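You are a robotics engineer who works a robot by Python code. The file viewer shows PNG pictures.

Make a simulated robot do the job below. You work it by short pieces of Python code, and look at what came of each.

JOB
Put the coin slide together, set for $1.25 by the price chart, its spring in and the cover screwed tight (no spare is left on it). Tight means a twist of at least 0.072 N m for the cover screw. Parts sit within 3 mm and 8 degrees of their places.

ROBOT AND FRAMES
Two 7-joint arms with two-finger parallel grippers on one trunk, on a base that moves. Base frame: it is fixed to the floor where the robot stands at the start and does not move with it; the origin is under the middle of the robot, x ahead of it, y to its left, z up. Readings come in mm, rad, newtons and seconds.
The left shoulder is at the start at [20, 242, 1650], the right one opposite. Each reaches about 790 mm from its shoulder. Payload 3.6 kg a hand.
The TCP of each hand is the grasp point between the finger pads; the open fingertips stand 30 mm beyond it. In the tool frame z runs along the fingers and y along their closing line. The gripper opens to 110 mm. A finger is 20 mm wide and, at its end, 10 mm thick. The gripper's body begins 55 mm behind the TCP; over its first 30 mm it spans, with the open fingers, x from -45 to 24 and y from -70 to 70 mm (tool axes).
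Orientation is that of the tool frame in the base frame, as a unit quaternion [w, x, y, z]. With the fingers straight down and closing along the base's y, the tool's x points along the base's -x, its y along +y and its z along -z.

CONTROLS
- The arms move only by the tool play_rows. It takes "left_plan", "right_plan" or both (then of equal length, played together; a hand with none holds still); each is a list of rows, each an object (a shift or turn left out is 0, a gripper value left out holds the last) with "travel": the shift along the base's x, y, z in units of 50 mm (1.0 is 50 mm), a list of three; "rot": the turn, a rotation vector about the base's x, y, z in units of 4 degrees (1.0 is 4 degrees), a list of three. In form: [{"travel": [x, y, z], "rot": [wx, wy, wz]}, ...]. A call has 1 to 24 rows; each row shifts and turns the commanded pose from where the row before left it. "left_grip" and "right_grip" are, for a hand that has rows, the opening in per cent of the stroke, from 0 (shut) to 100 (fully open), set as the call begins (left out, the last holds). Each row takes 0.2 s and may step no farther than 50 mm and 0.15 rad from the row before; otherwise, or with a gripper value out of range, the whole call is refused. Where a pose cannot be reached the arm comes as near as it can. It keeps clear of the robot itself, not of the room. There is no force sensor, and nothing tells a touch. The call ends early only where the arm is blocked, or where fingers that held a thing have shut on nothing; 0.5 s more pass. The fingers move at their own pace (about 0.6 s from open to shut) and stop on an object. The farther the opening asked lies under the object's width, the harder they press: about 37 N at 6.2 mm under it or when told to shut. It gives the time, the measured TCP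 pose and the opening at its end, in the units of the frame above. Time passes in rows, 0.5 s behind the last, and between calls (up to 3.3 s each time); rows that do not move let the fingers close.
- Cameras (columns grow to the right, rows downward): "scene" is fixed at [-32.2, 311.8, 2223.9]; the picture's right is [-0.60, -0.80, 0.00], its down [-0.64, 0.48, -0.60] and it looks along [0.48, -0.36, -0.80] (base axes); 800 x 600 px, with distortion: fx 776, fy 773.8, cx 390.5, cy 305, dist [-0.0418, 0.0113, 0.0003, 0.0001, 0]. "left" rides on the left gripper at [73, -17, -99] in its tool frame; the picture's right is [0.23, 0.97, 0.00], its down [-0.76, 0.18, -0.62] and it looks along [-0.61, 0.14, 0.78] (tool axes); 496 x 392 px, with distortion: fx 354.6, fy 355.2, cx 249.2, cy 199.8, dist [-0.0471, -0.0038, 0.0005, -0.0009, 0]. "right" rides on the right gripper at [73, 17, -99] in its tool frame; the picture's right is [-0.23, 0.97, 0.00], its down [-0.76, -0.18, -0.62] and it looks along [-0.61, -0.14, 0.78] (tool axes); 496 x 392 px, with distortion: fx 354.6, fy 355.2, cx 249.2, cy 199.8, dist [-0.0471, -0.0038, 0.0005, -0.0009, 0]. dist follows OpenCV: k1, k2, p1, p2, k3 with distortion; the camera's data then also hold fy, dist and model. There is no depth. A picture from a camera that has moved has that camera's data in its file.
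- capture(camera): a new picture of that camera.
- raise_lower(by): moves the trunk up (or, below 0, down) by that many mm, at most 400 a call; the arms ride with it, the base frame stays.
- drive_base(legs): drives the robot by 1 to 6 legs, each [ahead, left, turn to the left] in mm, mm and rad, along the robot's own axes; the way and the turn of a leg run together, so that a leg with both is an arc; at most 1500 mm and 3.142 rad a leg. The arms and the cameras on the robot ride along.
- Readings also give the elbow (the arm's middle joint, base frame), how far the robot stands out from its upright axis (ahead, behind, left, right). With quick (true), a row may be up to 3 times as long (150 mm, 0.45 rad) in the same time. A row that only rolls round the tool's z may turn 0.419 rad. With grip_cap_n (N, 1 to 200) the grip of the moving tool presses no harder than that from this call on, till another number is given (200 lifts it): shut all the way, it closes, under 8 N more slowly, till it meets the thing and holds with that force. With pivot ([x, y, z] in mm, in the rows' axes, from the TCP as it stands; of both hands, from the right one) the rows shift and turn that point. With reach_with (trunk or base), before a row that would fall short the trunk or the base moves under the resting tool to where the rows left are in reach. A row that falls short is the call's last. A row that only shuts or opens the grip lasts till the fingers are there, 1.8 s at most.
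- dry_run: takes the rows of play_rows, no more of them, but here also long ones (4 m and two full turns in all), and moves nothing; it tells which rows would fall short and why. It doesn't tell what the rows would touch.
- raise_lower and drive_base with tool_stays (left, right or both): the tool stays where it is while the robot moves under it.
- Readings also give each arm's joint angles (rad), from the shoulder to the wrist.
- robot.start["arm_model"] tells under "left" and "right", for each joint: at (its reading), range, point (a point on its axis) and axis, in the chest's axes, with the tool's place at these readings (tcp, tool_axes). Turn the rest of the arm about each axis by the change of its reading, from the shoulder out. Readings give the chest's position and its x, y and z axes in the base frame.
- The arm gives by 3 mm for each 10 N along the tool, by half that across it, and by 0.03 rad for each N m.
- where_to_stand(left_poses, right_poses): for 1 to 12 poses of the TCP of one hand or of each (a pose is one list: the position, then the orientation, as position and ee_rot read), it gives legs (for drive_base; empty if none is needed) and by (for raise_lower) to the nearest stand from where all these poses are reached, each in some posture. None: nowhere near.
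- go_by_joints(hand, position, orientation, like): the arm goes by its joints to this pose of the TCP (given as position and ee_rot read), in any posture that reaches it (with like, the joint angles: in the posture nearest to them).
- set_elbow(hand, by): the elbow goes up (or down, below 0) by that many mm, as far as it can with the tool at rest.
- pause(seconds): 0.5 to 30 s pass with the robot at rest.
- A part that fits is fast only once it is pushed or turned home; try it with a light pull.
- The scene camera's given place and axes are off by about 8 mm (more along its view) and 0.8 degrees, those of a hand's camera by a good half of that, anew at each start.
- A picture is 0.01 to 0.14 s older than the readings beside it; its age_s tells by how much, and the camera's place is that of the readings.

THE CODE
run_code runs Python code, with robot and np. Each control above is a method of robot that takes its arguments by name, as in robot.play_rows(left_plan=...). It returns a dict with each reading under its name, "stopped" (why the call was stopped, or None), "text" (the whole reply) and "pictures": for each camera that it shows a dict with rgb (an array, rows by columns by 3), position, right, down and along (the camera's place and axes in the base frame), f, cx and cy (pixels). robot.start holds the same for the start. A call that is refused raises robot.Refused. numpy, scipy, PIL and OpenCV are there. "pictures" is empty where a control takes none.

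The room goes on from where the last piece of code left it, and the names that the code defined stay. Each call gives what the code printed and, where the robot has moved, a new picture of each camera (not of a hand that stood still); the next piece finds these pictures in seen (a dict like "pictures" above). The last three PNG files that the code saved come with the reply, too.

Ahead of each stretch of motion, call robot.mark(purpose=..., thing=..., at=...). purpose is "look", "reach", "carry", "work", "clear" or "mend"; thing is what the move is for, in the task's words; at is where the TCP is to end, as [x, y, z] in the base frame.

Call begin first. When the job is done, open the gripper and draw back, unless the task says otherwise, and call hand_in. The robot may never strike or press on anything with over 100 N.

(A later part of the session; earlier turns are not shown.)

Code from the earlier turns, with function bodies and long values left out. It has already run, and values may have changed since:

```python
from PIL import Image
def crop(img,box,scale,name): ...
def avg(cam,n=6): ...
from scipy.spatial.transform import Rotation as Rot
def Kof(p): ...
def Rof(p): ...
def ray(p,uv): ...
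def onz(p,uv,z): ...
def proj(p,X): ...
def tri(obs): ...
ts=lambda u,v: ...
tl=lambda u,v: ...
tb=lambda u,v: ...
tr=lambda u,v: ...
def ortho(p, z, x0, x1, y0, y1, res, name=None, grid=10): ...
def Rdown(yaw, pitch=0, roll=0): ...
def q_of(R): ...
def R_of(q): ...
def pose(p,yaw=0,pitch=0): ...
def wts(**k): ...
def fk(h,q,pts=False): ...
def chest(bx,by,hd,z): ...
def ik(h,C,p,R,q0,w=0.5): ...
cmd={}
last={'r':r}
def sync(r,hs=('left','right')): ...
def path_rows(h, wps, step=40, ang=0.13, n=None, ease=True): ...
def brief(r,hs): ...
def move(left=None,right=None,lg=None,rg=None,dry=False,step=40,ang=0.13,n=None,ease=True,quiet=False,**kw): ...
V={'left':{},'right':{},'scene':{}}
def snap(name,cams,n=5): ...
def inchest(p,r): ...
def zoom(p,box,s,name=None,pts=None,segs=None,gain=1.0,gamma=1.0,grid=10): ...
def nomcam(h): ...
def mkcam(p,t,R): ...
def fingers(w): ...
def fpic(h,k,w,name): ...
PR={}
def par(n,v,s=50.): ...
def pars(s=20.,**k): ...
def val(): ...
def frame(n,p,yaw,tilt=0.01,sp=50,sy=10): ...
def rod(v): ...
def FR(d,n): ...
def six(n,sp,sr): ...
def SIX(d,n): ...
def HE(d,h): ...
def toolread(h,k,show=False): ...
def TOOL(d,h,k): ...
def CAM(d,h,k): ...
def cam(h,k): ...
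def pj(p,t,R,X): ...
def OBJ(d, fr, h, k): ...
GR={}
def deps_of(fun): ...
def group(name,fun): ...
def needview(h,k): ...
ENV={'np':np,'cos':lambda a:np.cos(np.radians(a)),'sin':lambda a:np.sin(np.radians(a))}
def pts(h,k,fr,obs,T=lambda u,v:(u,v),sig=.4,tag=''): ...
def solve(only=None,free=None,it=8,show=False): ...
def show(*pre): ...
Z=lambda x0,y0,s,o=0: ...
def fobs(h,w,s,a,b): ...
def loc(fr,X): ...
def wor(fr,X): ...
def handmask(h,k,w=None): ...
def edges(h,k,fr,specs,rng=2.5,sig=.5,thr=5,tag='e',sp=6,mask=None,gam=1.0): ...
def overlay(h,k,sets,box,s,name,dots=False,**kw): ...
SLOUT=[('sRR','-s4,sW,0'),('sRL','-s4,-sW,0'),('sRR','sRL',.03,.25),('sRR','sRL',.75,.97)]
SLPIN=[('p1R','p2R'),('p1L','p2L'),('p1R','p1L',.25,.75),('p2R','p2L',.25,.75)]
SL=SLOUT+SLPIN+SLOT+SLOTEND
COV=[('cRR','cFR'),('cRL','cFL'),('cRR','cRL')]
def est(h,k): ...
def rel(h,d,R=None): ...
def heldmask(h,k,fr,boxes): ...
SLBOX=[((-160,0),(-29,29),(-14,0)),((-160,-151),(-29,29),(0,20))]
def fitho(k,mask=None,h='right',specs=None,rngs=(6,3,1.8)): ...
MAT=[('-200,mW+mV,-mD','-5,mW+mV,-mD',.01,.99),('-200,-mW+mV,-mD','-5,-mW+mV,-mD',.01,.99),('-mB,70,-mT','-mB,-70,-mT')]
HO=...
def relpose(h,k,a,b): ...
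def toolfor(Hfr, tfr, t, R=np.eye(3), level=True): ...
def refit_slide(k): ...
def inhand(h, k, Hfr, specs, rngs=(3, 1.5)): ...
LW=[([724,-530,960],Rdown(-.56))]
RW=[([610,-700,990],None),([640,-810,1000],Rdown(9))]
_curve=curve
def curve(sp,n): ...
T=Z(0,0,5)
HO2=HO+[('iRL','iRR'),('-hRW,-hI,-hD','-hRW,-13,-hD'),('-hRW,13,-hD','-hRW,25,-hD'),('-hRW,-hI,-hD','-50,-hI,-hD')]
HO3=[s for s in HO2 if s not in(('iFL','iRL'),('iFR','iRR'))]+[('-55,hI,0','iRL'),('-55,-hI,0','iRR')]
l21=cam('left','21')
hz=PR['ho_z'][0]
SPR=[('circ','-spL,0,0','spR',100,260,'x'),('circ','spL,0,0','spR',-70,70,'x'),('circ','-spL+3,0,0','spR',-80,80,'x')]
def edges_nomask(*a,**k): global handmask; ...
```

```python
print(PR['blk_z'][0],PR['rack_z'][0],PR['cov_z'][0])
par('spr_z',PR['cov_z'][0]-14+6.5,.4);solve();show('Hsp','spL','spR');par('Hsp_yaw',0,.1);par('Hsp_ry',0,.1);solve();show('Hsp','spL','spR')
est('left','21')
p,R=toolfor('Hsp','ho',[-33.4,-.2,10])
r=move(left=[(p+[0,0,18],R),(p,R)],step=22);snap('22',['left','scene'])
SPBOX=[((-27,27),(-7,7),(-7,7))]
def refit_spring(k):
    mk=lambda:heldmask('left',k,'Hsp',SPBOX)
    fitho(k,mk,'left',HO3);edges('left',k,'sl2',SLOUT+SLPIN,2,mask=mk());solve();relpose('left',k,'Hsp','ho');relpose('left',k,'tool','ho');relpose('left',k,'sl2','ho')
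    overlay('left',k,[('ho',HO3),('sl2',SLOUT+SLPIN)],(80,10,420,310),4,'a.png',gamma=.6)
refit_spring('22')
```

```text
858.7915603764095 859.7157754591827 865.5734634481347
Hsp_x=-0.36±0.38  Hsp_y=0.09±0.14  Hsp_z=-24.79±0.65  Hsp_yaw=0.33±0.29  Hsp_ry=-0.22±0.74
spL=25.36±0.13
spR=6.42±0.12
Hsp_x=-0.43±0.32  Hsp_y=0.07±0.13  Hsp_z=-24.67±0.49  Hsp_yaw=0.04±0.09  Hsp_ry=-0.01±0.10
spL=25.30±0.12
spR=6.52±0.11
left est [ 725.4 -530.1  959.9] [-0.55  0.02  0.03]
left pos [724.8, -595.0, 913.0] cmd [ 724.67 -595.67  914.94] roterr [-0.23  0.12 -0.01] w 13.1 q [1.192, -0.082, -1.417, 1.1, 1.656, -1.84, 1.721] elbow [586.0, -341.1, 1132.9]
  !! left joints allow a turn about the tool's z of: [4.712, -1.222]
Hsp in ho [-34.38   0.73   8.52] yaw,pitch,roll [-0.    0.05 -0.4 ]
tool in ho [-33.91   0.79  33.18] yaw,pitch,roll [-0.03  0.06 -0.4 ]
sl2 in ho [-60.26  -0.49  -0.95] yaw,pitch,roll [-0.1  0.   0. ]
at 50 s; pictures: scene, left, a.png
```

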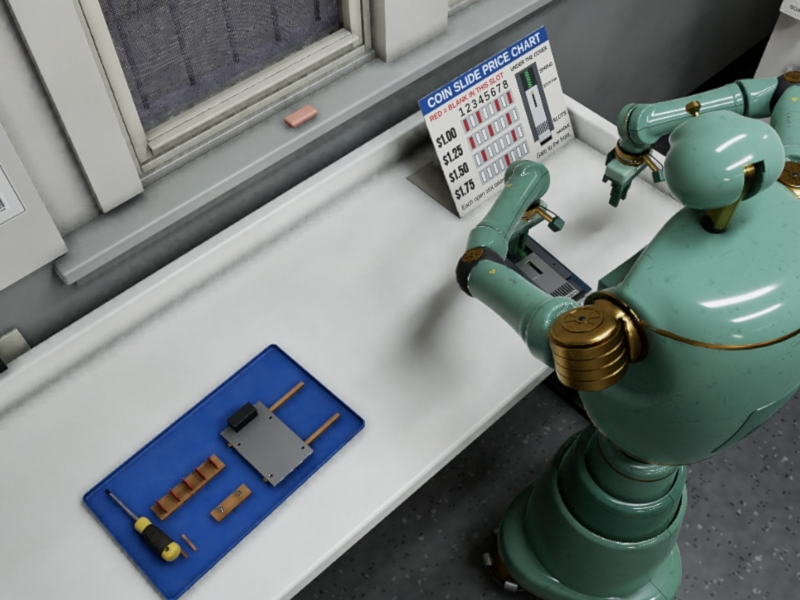

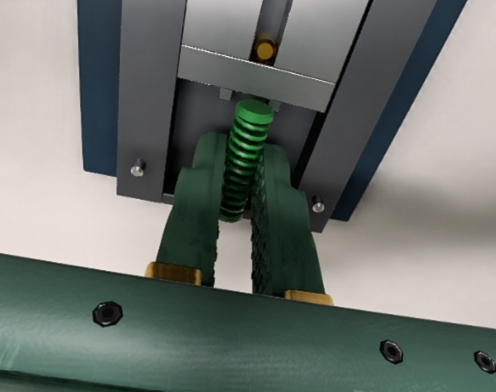

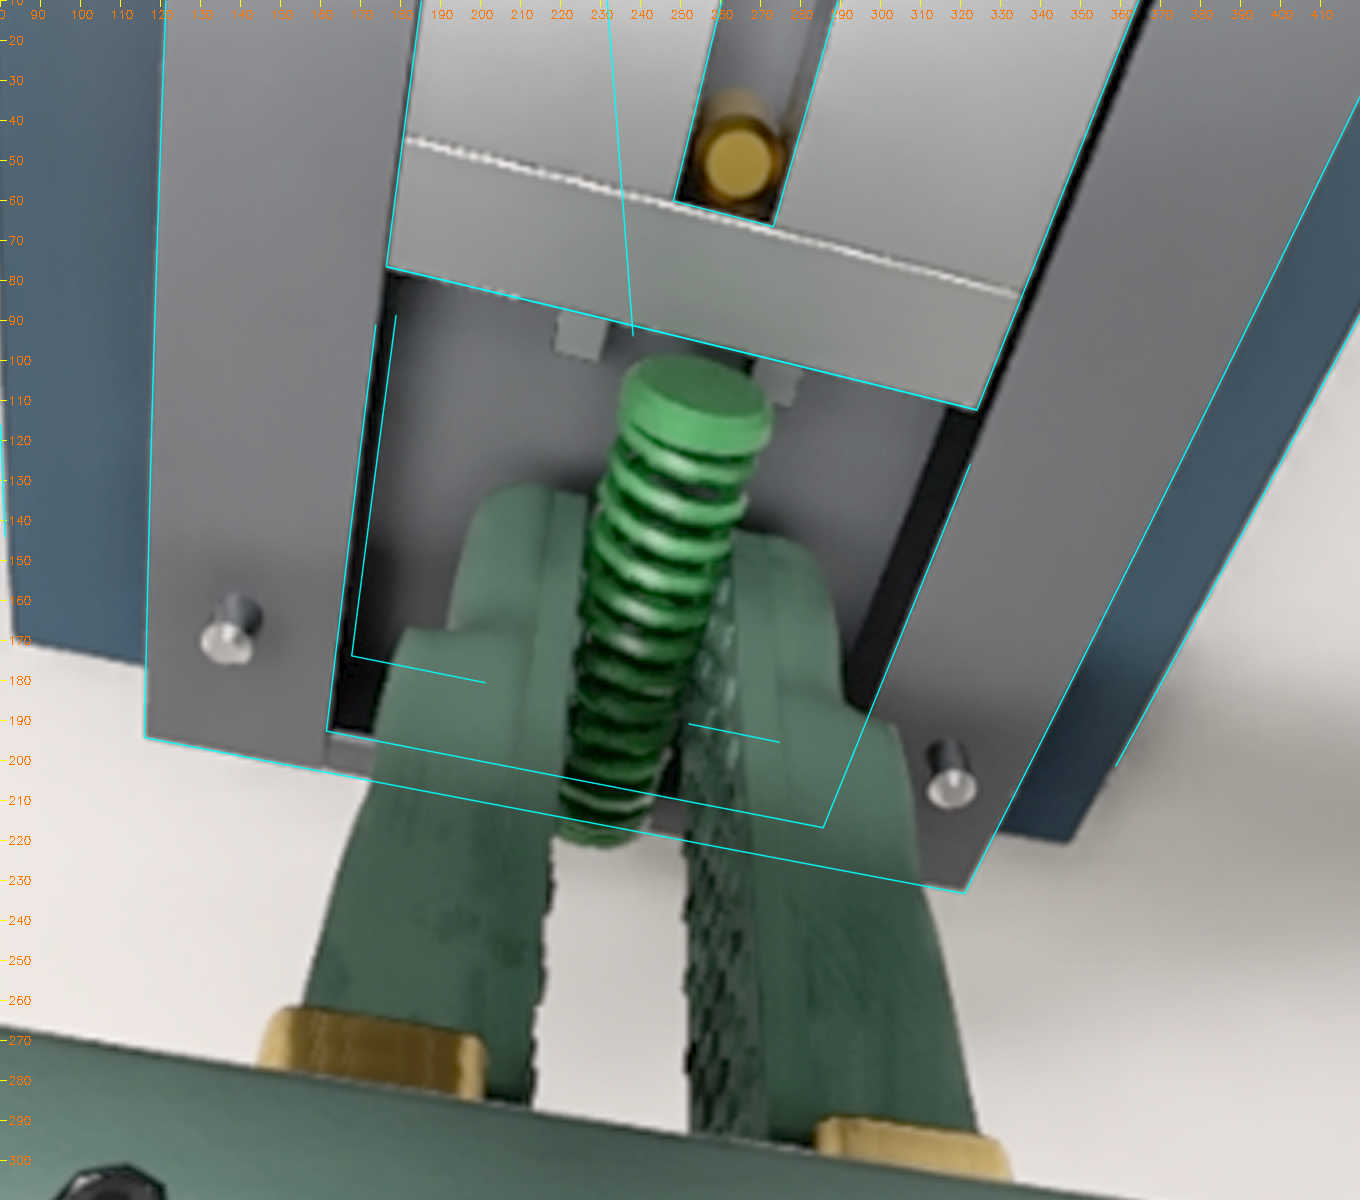

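```python
c=cmd['left'][0]
r=move(left=[(c+[1.1,-.9,-1.5],None),(c+[1.1,-.9,-9],None)],step=4);snap('23',['left']);refit_spring('23')
t,_=relpose('left','23','Hsp','ho')
if abs(t[1]+.2)<.7 and t[2]<.6:
    r=move(left=rel('left',[0,-(t[1]+.2),-8.3-t[2]]),step=4);snap('24',['left','scene']);refit_spring('24')
```

```text
left pos [725.8, -595.2, 904.9] cmd [ 725.77 -596.57  905.94] roterr [-0.11  0.   -0.01] w 13.1 q [1.178, -0.094, -1.419, 1.068, 1.632, -1.815, 1.695] elbow [581.8, -345.2, 1124.9]
  !! left joints allow a turn about the tool's z of: [4.712, -1.222]
Hsp in ho [-33.03  -0.57   0.07] yaw,pitch,roll [-0.01 -0.02 -0.34]
tool in ho [-32.57  -0.55  24.69] yaw,pitch,roll [-0.05 -0.01 -0.34]
sl2 in ho [-60.25  -0.46  -1.07] yaw,pitch,roll [-0.07  0.    0.  ]
Hsp in ho [-33.03  -0.57   0.07] yaw,pitch,roll [-0.01 -0.02 -0.34]
left pos [725.5, -595.8, 899.7] cmd [ 725.77 -596.2   897.56] roterr [-0.11 -0.11  0.11] w 13.1 q [1.166, -0.099, -1.422, 1.051, 1.614, -1.798, 1.681] elbow [579.4, -347.4, 1128.3]
  !! left joints allow a turn about the tool's z of: [4.538, -1.222]
Hsp in ho [-33.77  -0.45  -7.14] yaw,pitch,roll [ 0.06 -0.08 -0.27]
tool in ho [-33.34  -0.48  17.5 ] yaw,pitch,roll [ 0.03 -0.07 -0.27]
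sl2 in ho [-60.19  -0.44  -1.17] yaw,pitch,roll [-0.06  0.    0.  ]
at 52 s; pictures: scene, left, a.png
```

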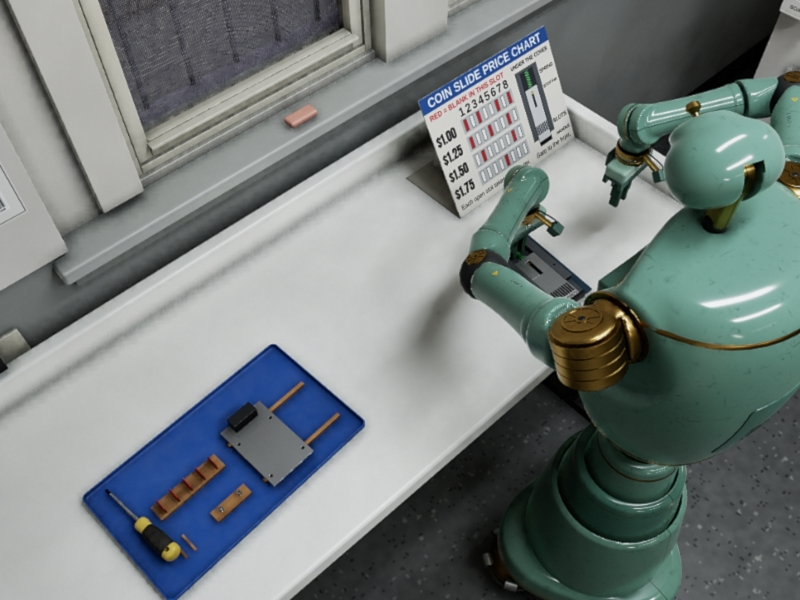

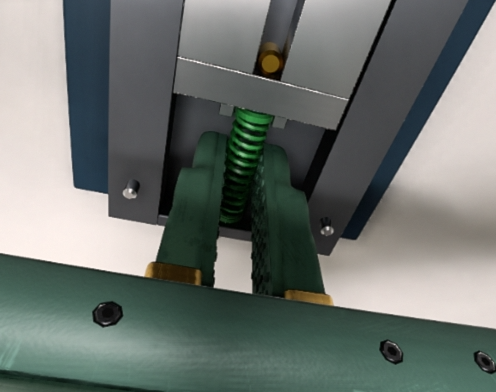

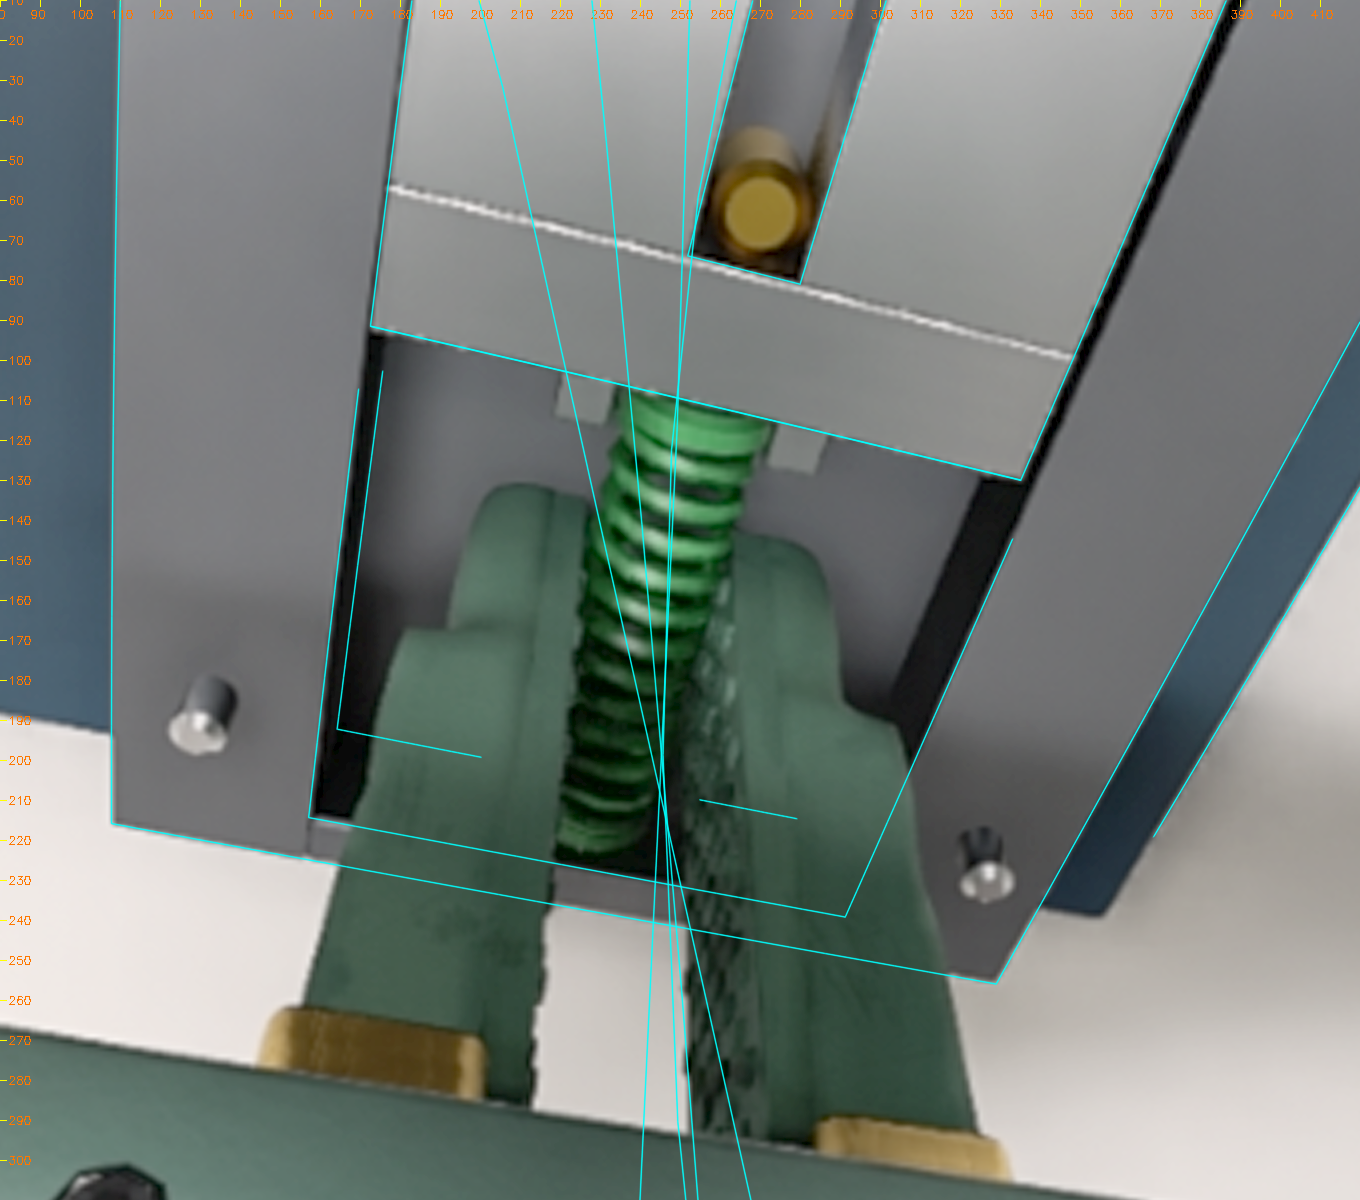

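```python
def pj(p,t,R,X):
    c=(X-t)@R;z=np.maximum(c[:,2],1);x=c[:,0]/z;y=c[:,1]/z;r2=np.minimum(x*x+y*y,1.5);k1,k2,p1,p2,k3=p['dist'];g=1+k1*r2+k2*r2*r2;xx=np.clip(x,-1.3,1.3);yy=np.clip(y,-1.3,1.3)
    return np.c_[(x*g+2*p1*xx*yy+p2*(r2+2*xx*xx))*p['f']+p['cx'],(y*g+p1*(r2+2*yy*yy)+2*p2*xx*yy)*p['fy']+p['cy']]
for k in('22','23','24'): fitho(k,lambda:heldmask('left',k,'Hsp',SPBOX),'left',HO3,rngs=(2,))
robot.mark(purpose='clear',thing='spring',at=[720,-560,960])
r=move(left=rel('left',[0,0,0]),lg=20,quiet=True)
c=cmd['left'][0];r=move(left=[(c+[0,0,30],None),(c+[-15,50,65],Rdown(9))],step=22);snap('25',['left','scene'])
zoom(V['left']['25'],(0,0,330,240),4,'a.png',gamma=.6)
zoom(V['left']['7'],(0,10,150,190),7,'b.png',gamma=.6);zoom(V['left']['6'],(70,0,210,180),7,'c.png',gamma=.6);
```

```text
left pos [710.2, -544.3, 962.2] cmd [ 710.77 -546.2   962.56] roterr [ 0.02 -0.23  0.18] w 20.1 q [1.271, 0.124, -1.422, 1.433, 1.817, -1.963, 2.066] elbow [597.9, -280.0, 1152.6]
  !! left joints allow a turn about the tool's z of: [5.061, -1.047]
at 55 s; pictures: scene, left, a.png, b.png, c.png
```

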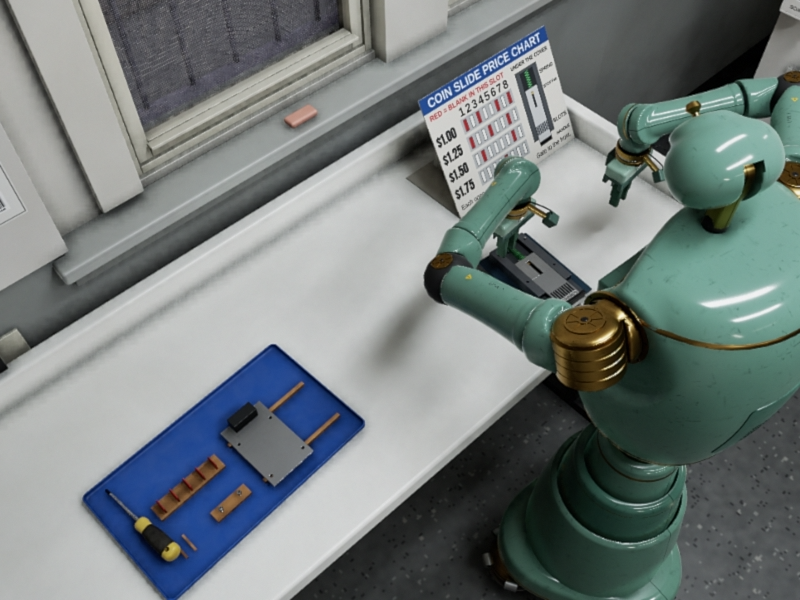

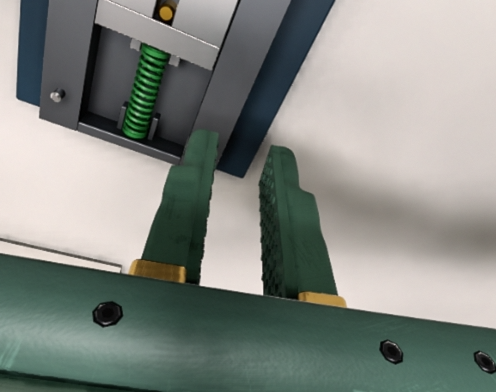

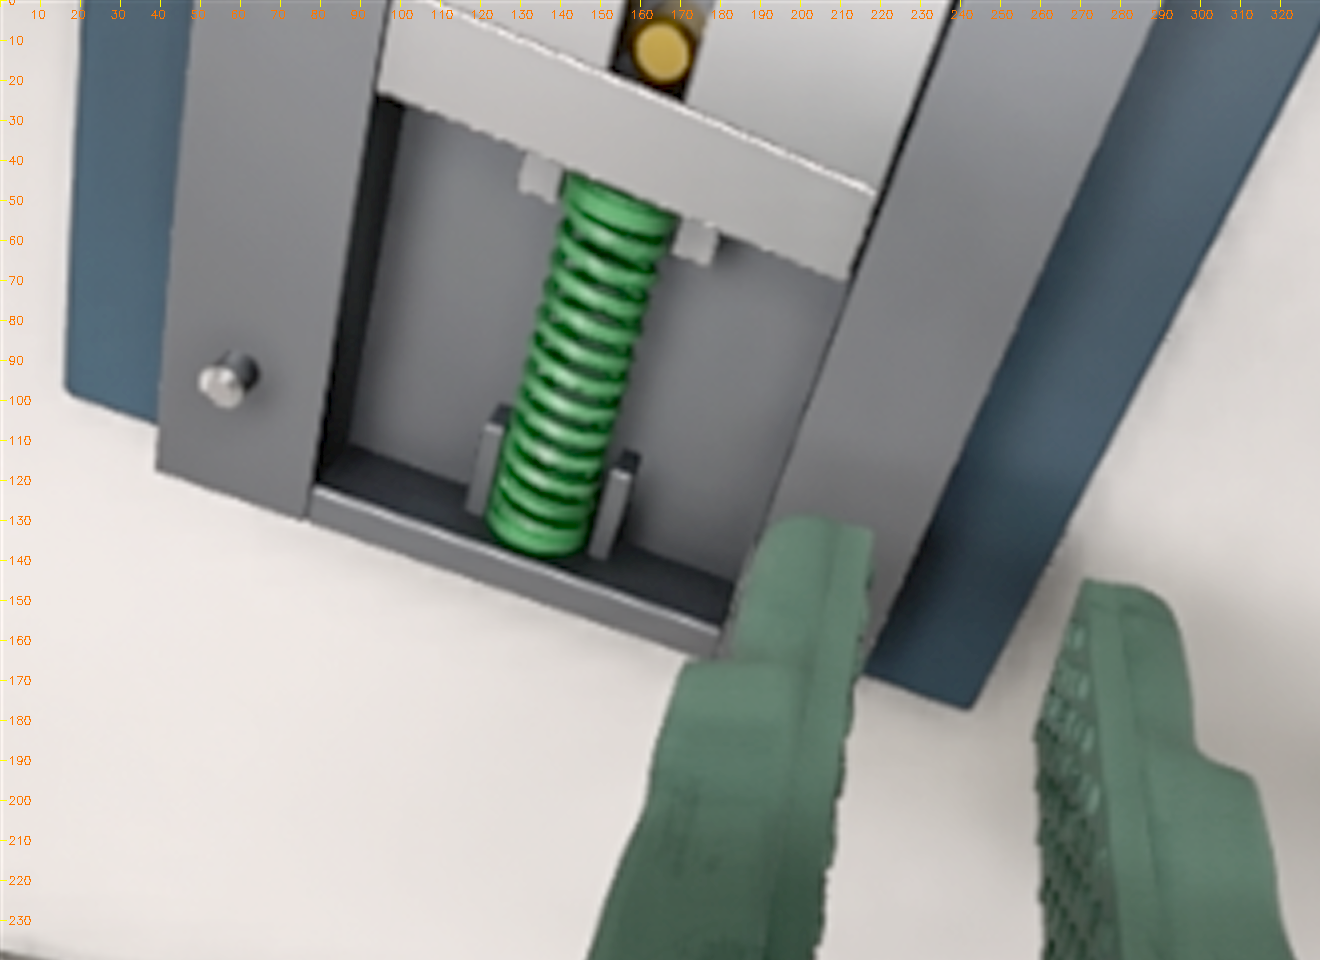

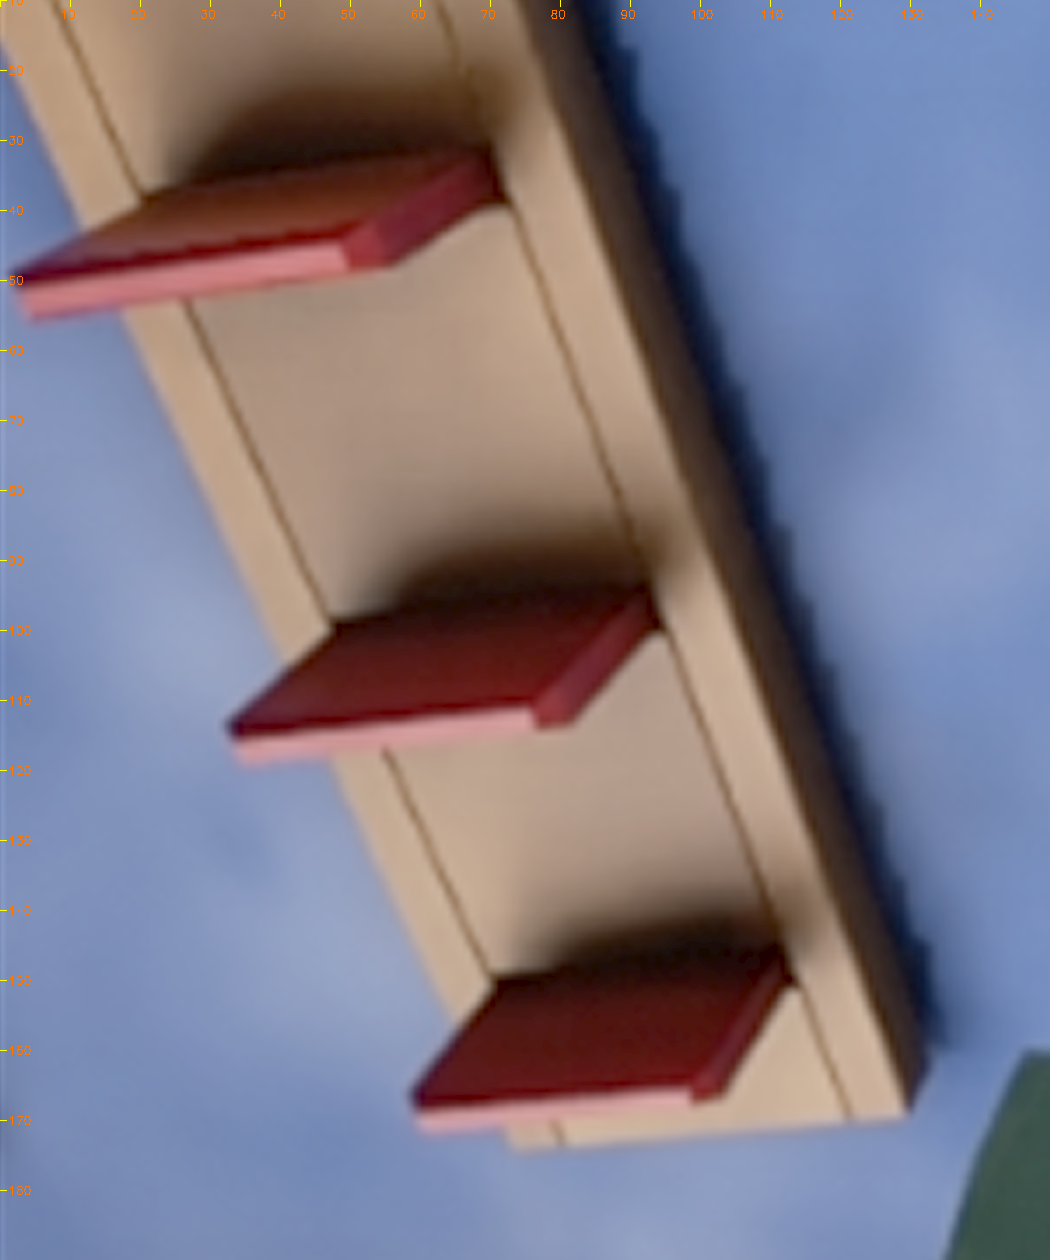

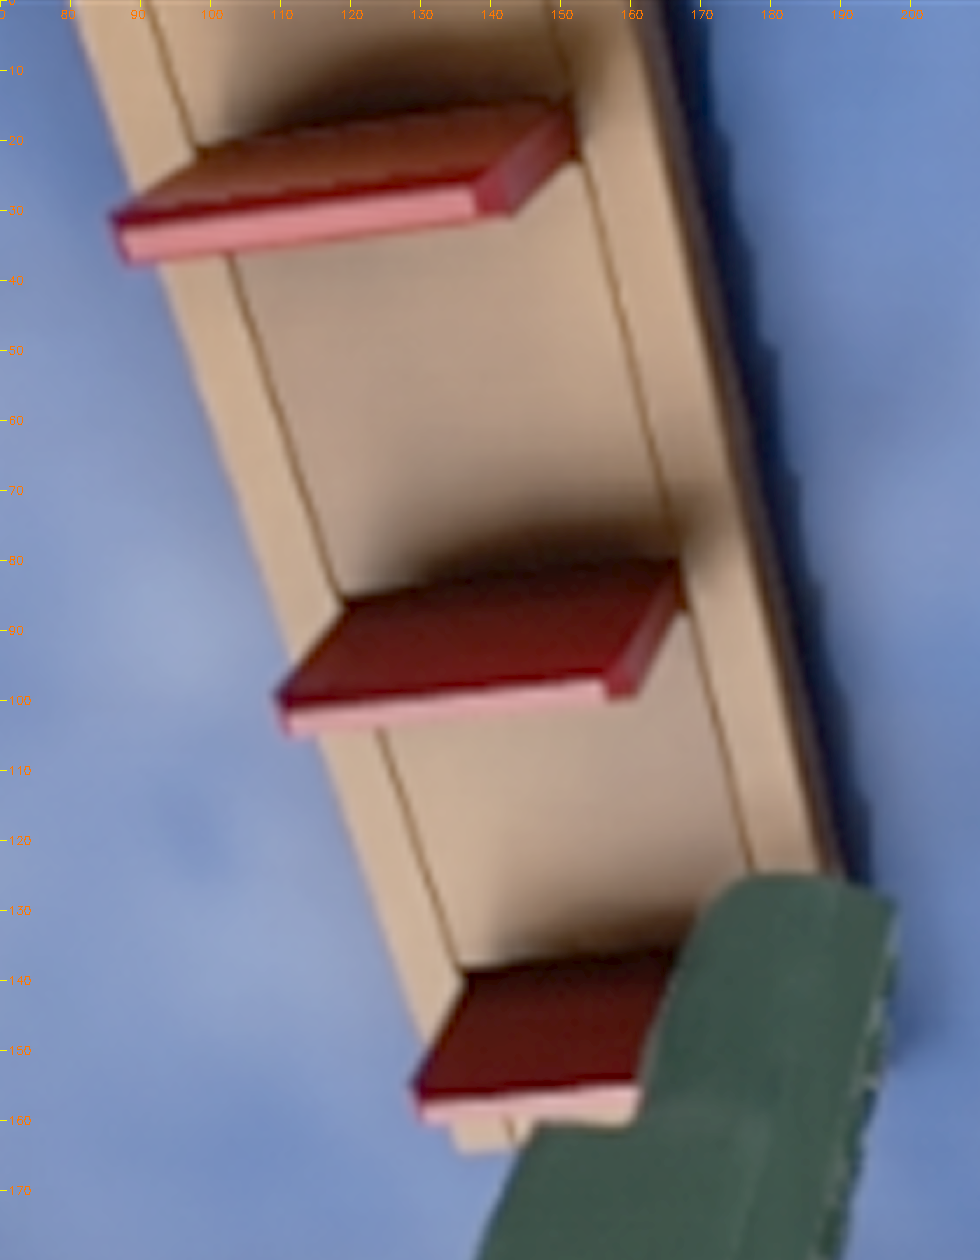

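```python
par('bw',12,1);par('bt',1.2,.5);par('bz',18,4);par('bc',1.2,.5);par('bh',26,3);par('rs',12.5,1)
def bcorn(v,q): return {f'{a}*(bw-bc),{v}+{b}*bt,bz':x for (a,b),x in zip(((-1,1),(-1,-1),(1,1),(1,-1)),q)}
pts('left','7','rack',{**bcorn(0,[(20,287),(32,321),(340,241),(351,270)]),**bcorn(-30,[(232,741),(243,766),(531,706),(539,731)]),**bcorn(-60,[(414,1111),(422,1132),(689,1086),(695,1106)]),'rNR':(513,1151),'rFR':(909,1115),'bw,-bt,bz-bc':(388,264),'bw,-30-bt,bz-bc':(569,724),'-bw,-30+bt,bz-bc':(224,727),'-bw,bt,bz-bc':(10,275)},Z(0,10,7))
pts('left','6','rack',{**bcorn(0,[(117,229),(129,266),(470,184),(478,219)]),**bcorn(-30,[(280,710),(289,736),(603,678),(609,702)]),**bcorn(-60,[(418,1103),(424,1124)]),'rNR':(461,1155),'bw,-bt,bz-bc':(513,214),'bw,-30-bt,bz-bc':(636,696),'-bw,-30+bt,bz-bc':(272,697),'-bw,bt,bz-bc':(107,216)},Z(70,0,7))
RACK=[('rNR','rNL'),('rFR','rFL'),('rNR','rFR'),('rNL','rFL')]
edges('left','6','cov',COV,3);solve()
for k in '4567': edges('left',k,'cov',COV,2)
solve();show('bw','bt','bz','bc','rack')
def blank(u='0',v='0',z='0',h='bh'):
    P=[('-bw',f'-{h}+bc'),('-bw','-bc'),('-bw+bc','0'),('bw-bc','0'),('bw','-bc'),('bw',f'-{h}+bc'),('bw-bc',f'-{h}'),('-bw+bc',f'-{h}')]
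    E=lambda p,s:f'{u}+{p[0]},{v}+{s}*bt,{z}+{p[1]}'
    return [(E(a,s),E(b,s)) for s in(-1,1) for a,b in zip(P,P[1:]+P[:1])]+[(E(a,-1),E(a,1)) for a in P]
overlay('left','3',[('rack',RACK+sum([blank(v=str(v),z='bz',h='bz') for v in(-60,-30,0,30,60)],[]))],(125,55,325,135),8,'a.png',gamma=.6);
for v in(-60,-30,0,30,60): print(wor('rack',[0,v,PR['bz'][0]]))
print(last['r']['text'])
```

```text
bw=12.17±0.07
bt=0.98±0.03
bz=19.22±0.28
bc=1.46±0.07
rack_x=692.53±0.28  rack_y=264.84±0.28  rack_z=859.57±0.49  rack_yaw=8.54±0.10
[701.44 205.5  878.79]
[696.98 235.17 878.79]
[692.53 264.84 878.79]
[688.07 294.5  878.79]
[683.61 324.17 878.79]
time_s: 54.7
left_position: [710.2, -544.3, 962.2]
left_ee_rot: [0.002, -0.08, 0.997, 0.0]
left_gripper_width: 20.1
left_joint angles: [1.271, 0.124, -1.422, 1.433, 1.817, -1.963, 2.066]
left_elbow: [597.9, -280.0, 1152.6]
right_position: [640.1, -809.8, 1002.1]
right_ee_rot: [0.003, -0.076, 0.997, 0.0]
right_gripper_width: 19.8
right_joint angles: [1.583, 1.117, -1.745, 2.14, 1.906, -1.656, 1.398]
right_elbow: [472.4, -1038.2, 1247.9]
left joints allow a turn about the tool's z of: [5.061, -1.047]
trunk travel left (down, up): [-381.0, 382.0]
robot x, y, heading: [258.7, -529.9, 0.009]
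stands out: [508.0, 307.0, 314.0, 577.0]
chest position: [287.1, -532.7, 1267.8]
chest axes: [[0.9963, 0.0072, -0.0852], [-0.0072, 1.0, 0.0003], [0.0852, 0.0004, 0.9964]]
at 55 s; pictures: a.png
```

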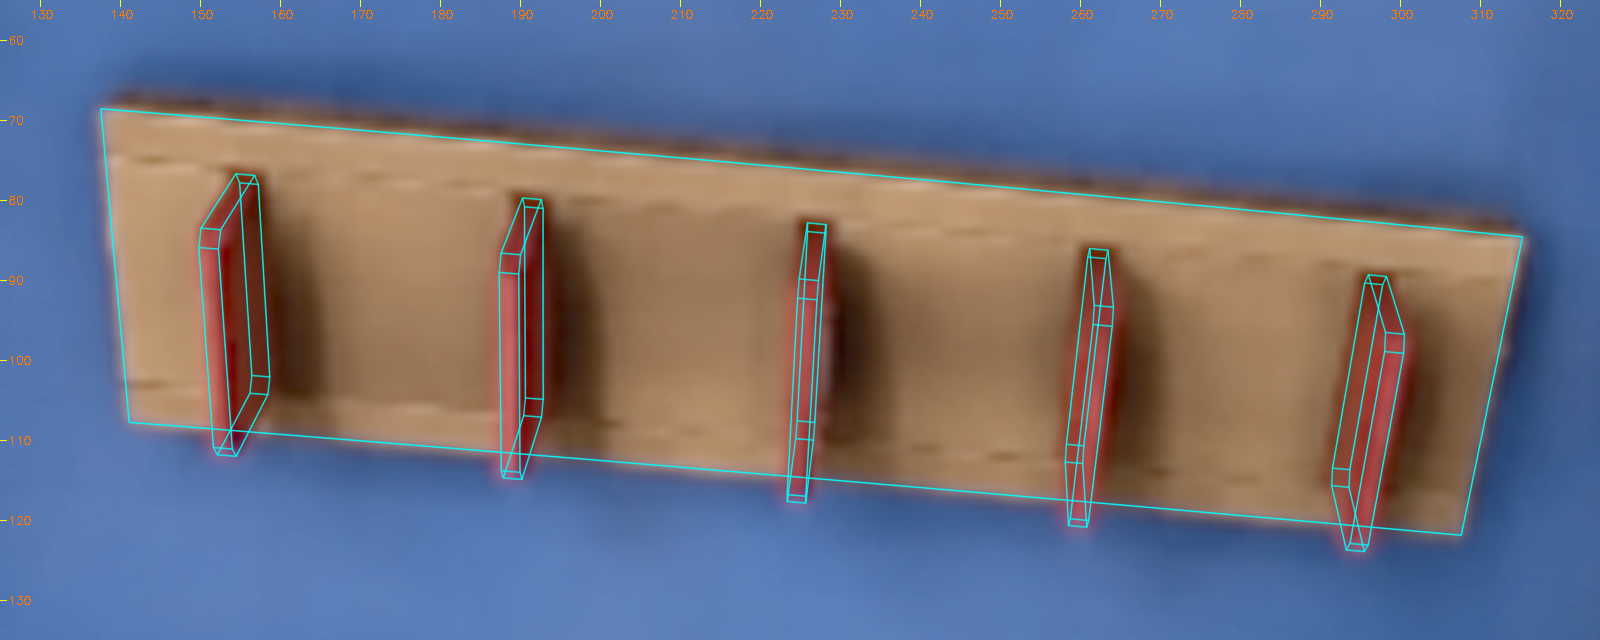

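```python
def drive_to(x,y):
    r=last['r'];bx,by,_=r['robot x, y, heading'];hd=np.arctan2(r['chest axes'][0][1],r['chest axes'][0][0])
    d=Rot.from_euler('z',-hd).apply([x-bx,y-by,0])
    r=robot.drive_base(legs=[[float(d[0]),float(d[1]),0]]);sync(r);brief(r,['left','right']);print(r['robot x, y, heading']);return r
gb2=wor('rack',[0,-30,19.2+21])
robot.mark(purpose='reach',thing='blanks in their rack',at=gb2.tolist())
r=drive_to(218,200)
r=move(left=[(gb2+[0,0,22],Rdown(8.54))],lg=16,step=25);snap('26',['left'])
def rackspec(vs): return RACK+[s for v in vs for s in[(f'-bw+bc,{v}-bt,bz',f'bw-bc,{v}-bt,bz'),(f'-bw+bc,{v}+bt,bz',f'bw-bc,{v}+bt,bz')]]
def fitview(h,k,sets,rngs=(6,3,1.8),mask=None,thr=4):
    needview(h,k)
    for rg in rngs:
        for fr,specs in sets: edges(h,k,fr,specs,rg,thr=thr,mask=mask() if mask else None)
        solve(only=lambda g:g.startswith(h[0]+k+':'),free=lambda n:n.startswith('v'+h[0]+k+'_'))
    d=val();print({g:(len(f(d)),round(float(np.sqrt(np.mean(f(d)**2))),2)) for g,(f,_) in GR.items() if g.startswith(h[0]+k+':')})
def rackmask(h,k,vs): return lambda:heldmask(h,k,'rack',[((-12,12),(v-1,v+1),(0,19)) for v in vs])
VS=[-60,-30,0,30,60]
fitview('left','26',[('rack',RACK)],mask=rackmask('left','26',VS));relpose('left','26','tool','rack')
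overlay('left','26',[('rack',RACK+sum([blank(v=str(v),z='bz',h='bz') for v in VS],[]))],(100,20,460,260),4,'a.png',gamma=.6);
```

```text
left pos [673.1, 180.3, 961.7] cmd [673.1 180.3 961.7] roterr [0. 0. 0.] w 20.1 q [1.269, 0.124, -1.422, 1.431, 1.817, -1.963, 2.066] elbow [556.9, 445.5, 1154.0]
right pos [599.8, -83.7, 1002.8] cmd [ 599.8  -83.7 1002.8] roterr [0. 0. 0.] w 19.8 q [1.583, 1.117, -1.745, 2.138, 1.908, -1.656, 1.396] elbow [431.5, -313.3, 1249.9]
[219.4, 196.5, 0.001]
left pos [697.3, 235.0, 921.5] cmd [696.98 235.17 921.77] roterr [-0.12  0.11 -0.28] w 15.9 q [1.189, 0.234, -1.393, 1.391, 1.716, -1.876, 1.862] elbow [548.3, 483.2, 1128.2]
  !! left joints allow a turn about the tool's z of: [4.887, -1.047]
{'l26:rack:e': (50, 0.28)}
tool in rack [ -1.78 -30.09  61.36] yaw,pitch,roll [-0.26  0.27 -0.03]
at 61 s; pictures: scene, right, left, a.png
```

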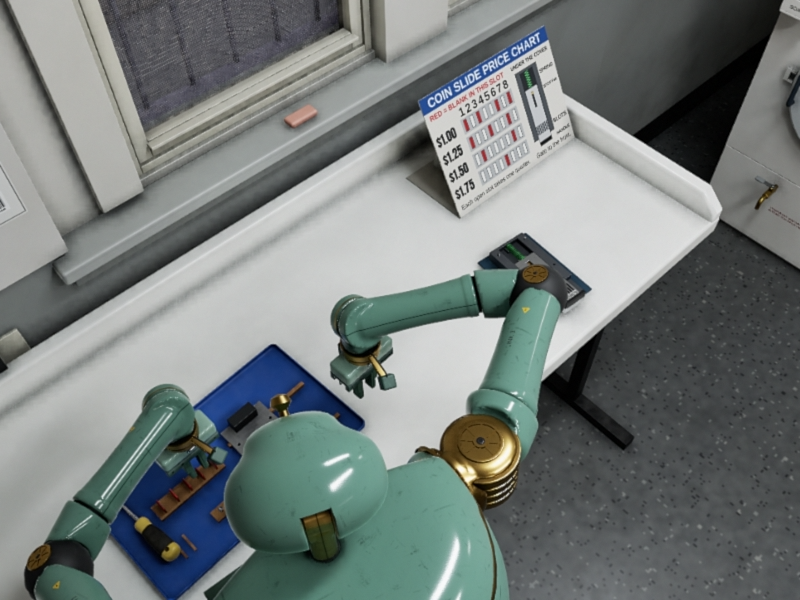

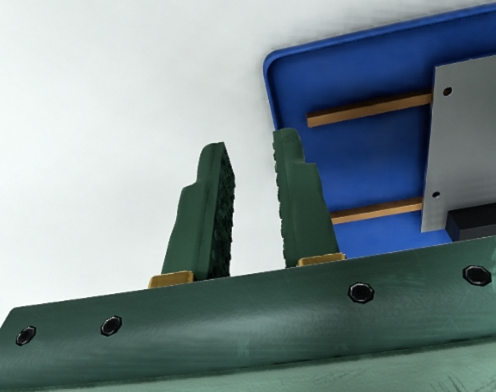

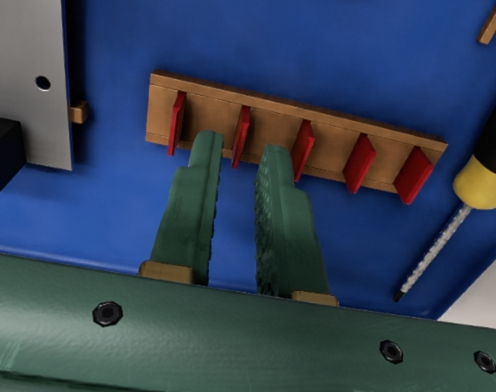

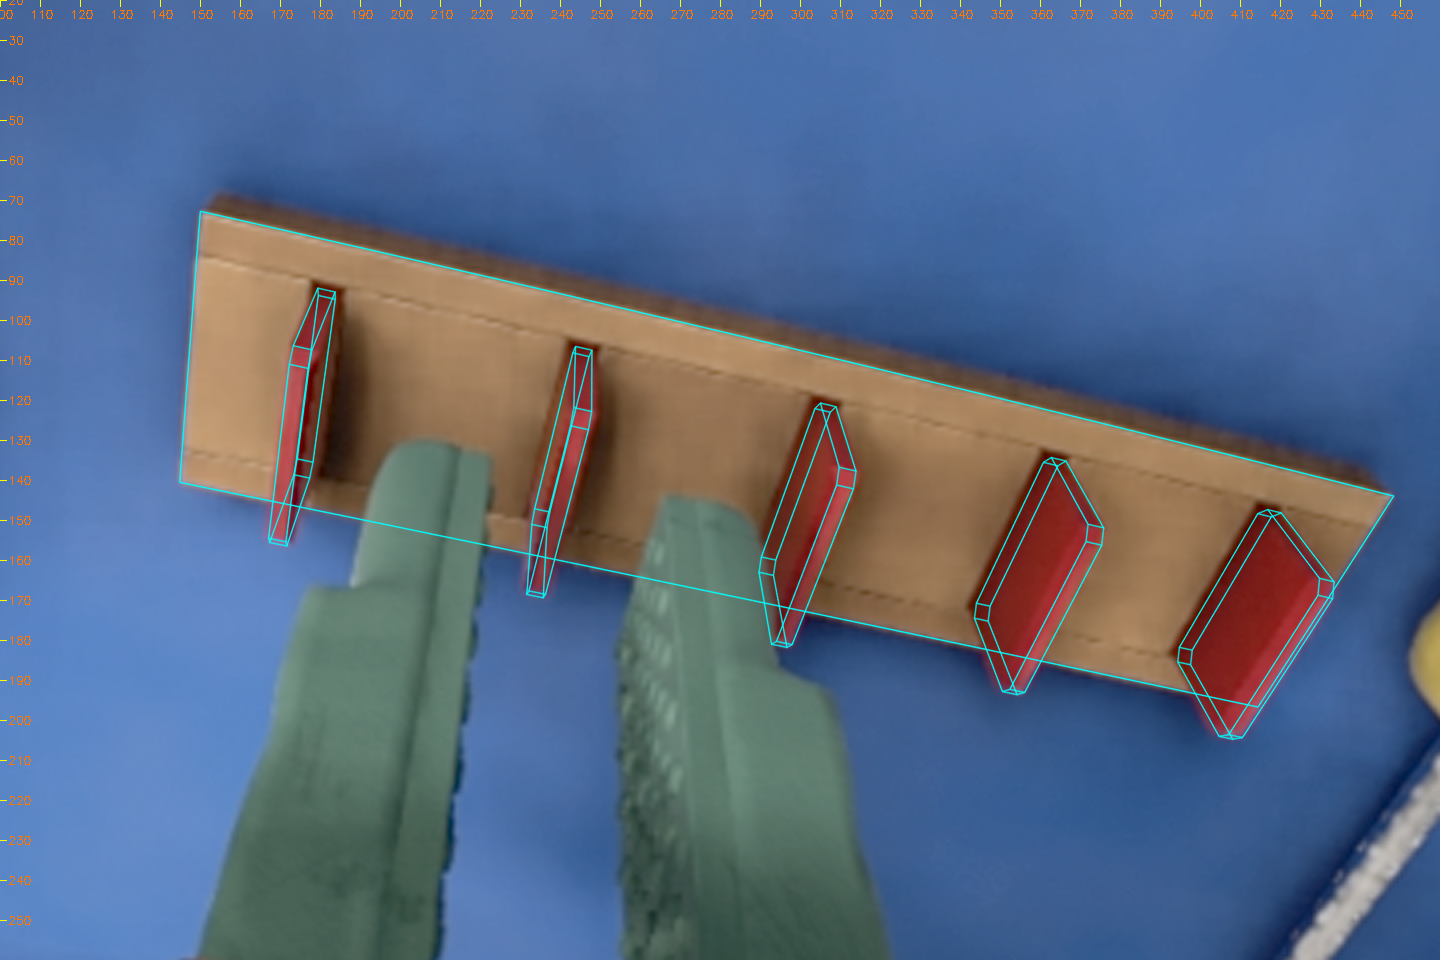

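```python
def goloc(h,k,fr,target,dyaw=0,a='tool'):
    # relative move that takes frame a from its measured place to target in frame fr
    t,R=relpose(h,k,a,fr);Rf=FR(val(),fr)[1]
    return cmd[h][0]+Rf@(np.array(target,float)-t),Rot.from_euler('z',dyaw,degrees=True)*cmd[h][1]
r=move(left=[goloc('left','26','rack',[0,-30,40.2],.2)],step=10);snap('27',['left'])
fitview('left','27',[('rack',RACK)],mask=rackmask('left','27',VS));t,_=relpose('left','27','tool','rack')
if abs(t[1]+30)<.8:
    r=move(left=rel('left',[0,0,0]),lg=0);snap('28',['left'])
    robot.mark(purpose='carry',thing='blank for slot 1',at=wor('sl2',[-120.5,22.75,33]).tolist())
    r=move(left=rel('left',[0,0,30]),step=12);snap('29',['left'])
    Image.fromarray(np.hstack([zoom(V['left'][k],(195,90,295,230),5.5,gamma=.6) for k in('27','28','29')])).save('a.png')
```

```text
tool in rack [ -1.78 -30.09  61.36] yaw,pitch,roll [-0.26  0.27 -0.03]
left pos [697.3, 235.8, 899.4] cmd [698.72 235.52 900.61] roterr [-0.01  0.11 -0.02] w 15.9 q [1.154, 0.222, -1.396, 1.346, 1.658, -1.829, 1.822] elbow [541.0, 477.6, 1121.8]
  !! left joints allow a turn about the tool's z of: [4.712, -1.222]
{'l27:rack:e': (50, 0.29)}
tool in rack [ -0.52 -29.63  40.05] yaw,pitch,roll [0.18 0.22 0.03]
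left pos [697.8, 235.6, 899.9] cmd [698.72 235.52 900.61] roterr [-0.01  0.11 -0.02] w 2.0 q [1.154, 0.22, -1.396, 1.344, 1.66, -1.831, 1.82] elbow [541.3, 476.2, 1120.3]
  !! left joints allow a turn about the tool's z of: [4.712, -1.222]
left pos [696.8, 236.4, 929.7] cmd [698.72 235.52 930.61] roterr [-0.01  0.11 -0.02] w 2.0 q [1.208, 0.239, -1.393, 1.401, 1.74, -1.894, 1.883] elbow [549.6, 484.0, 1136.0]
  !! left joints allow a turn about the tool's z of: [4.887, -1.047]
at 64 s; pictures: scene, left, a.png
```

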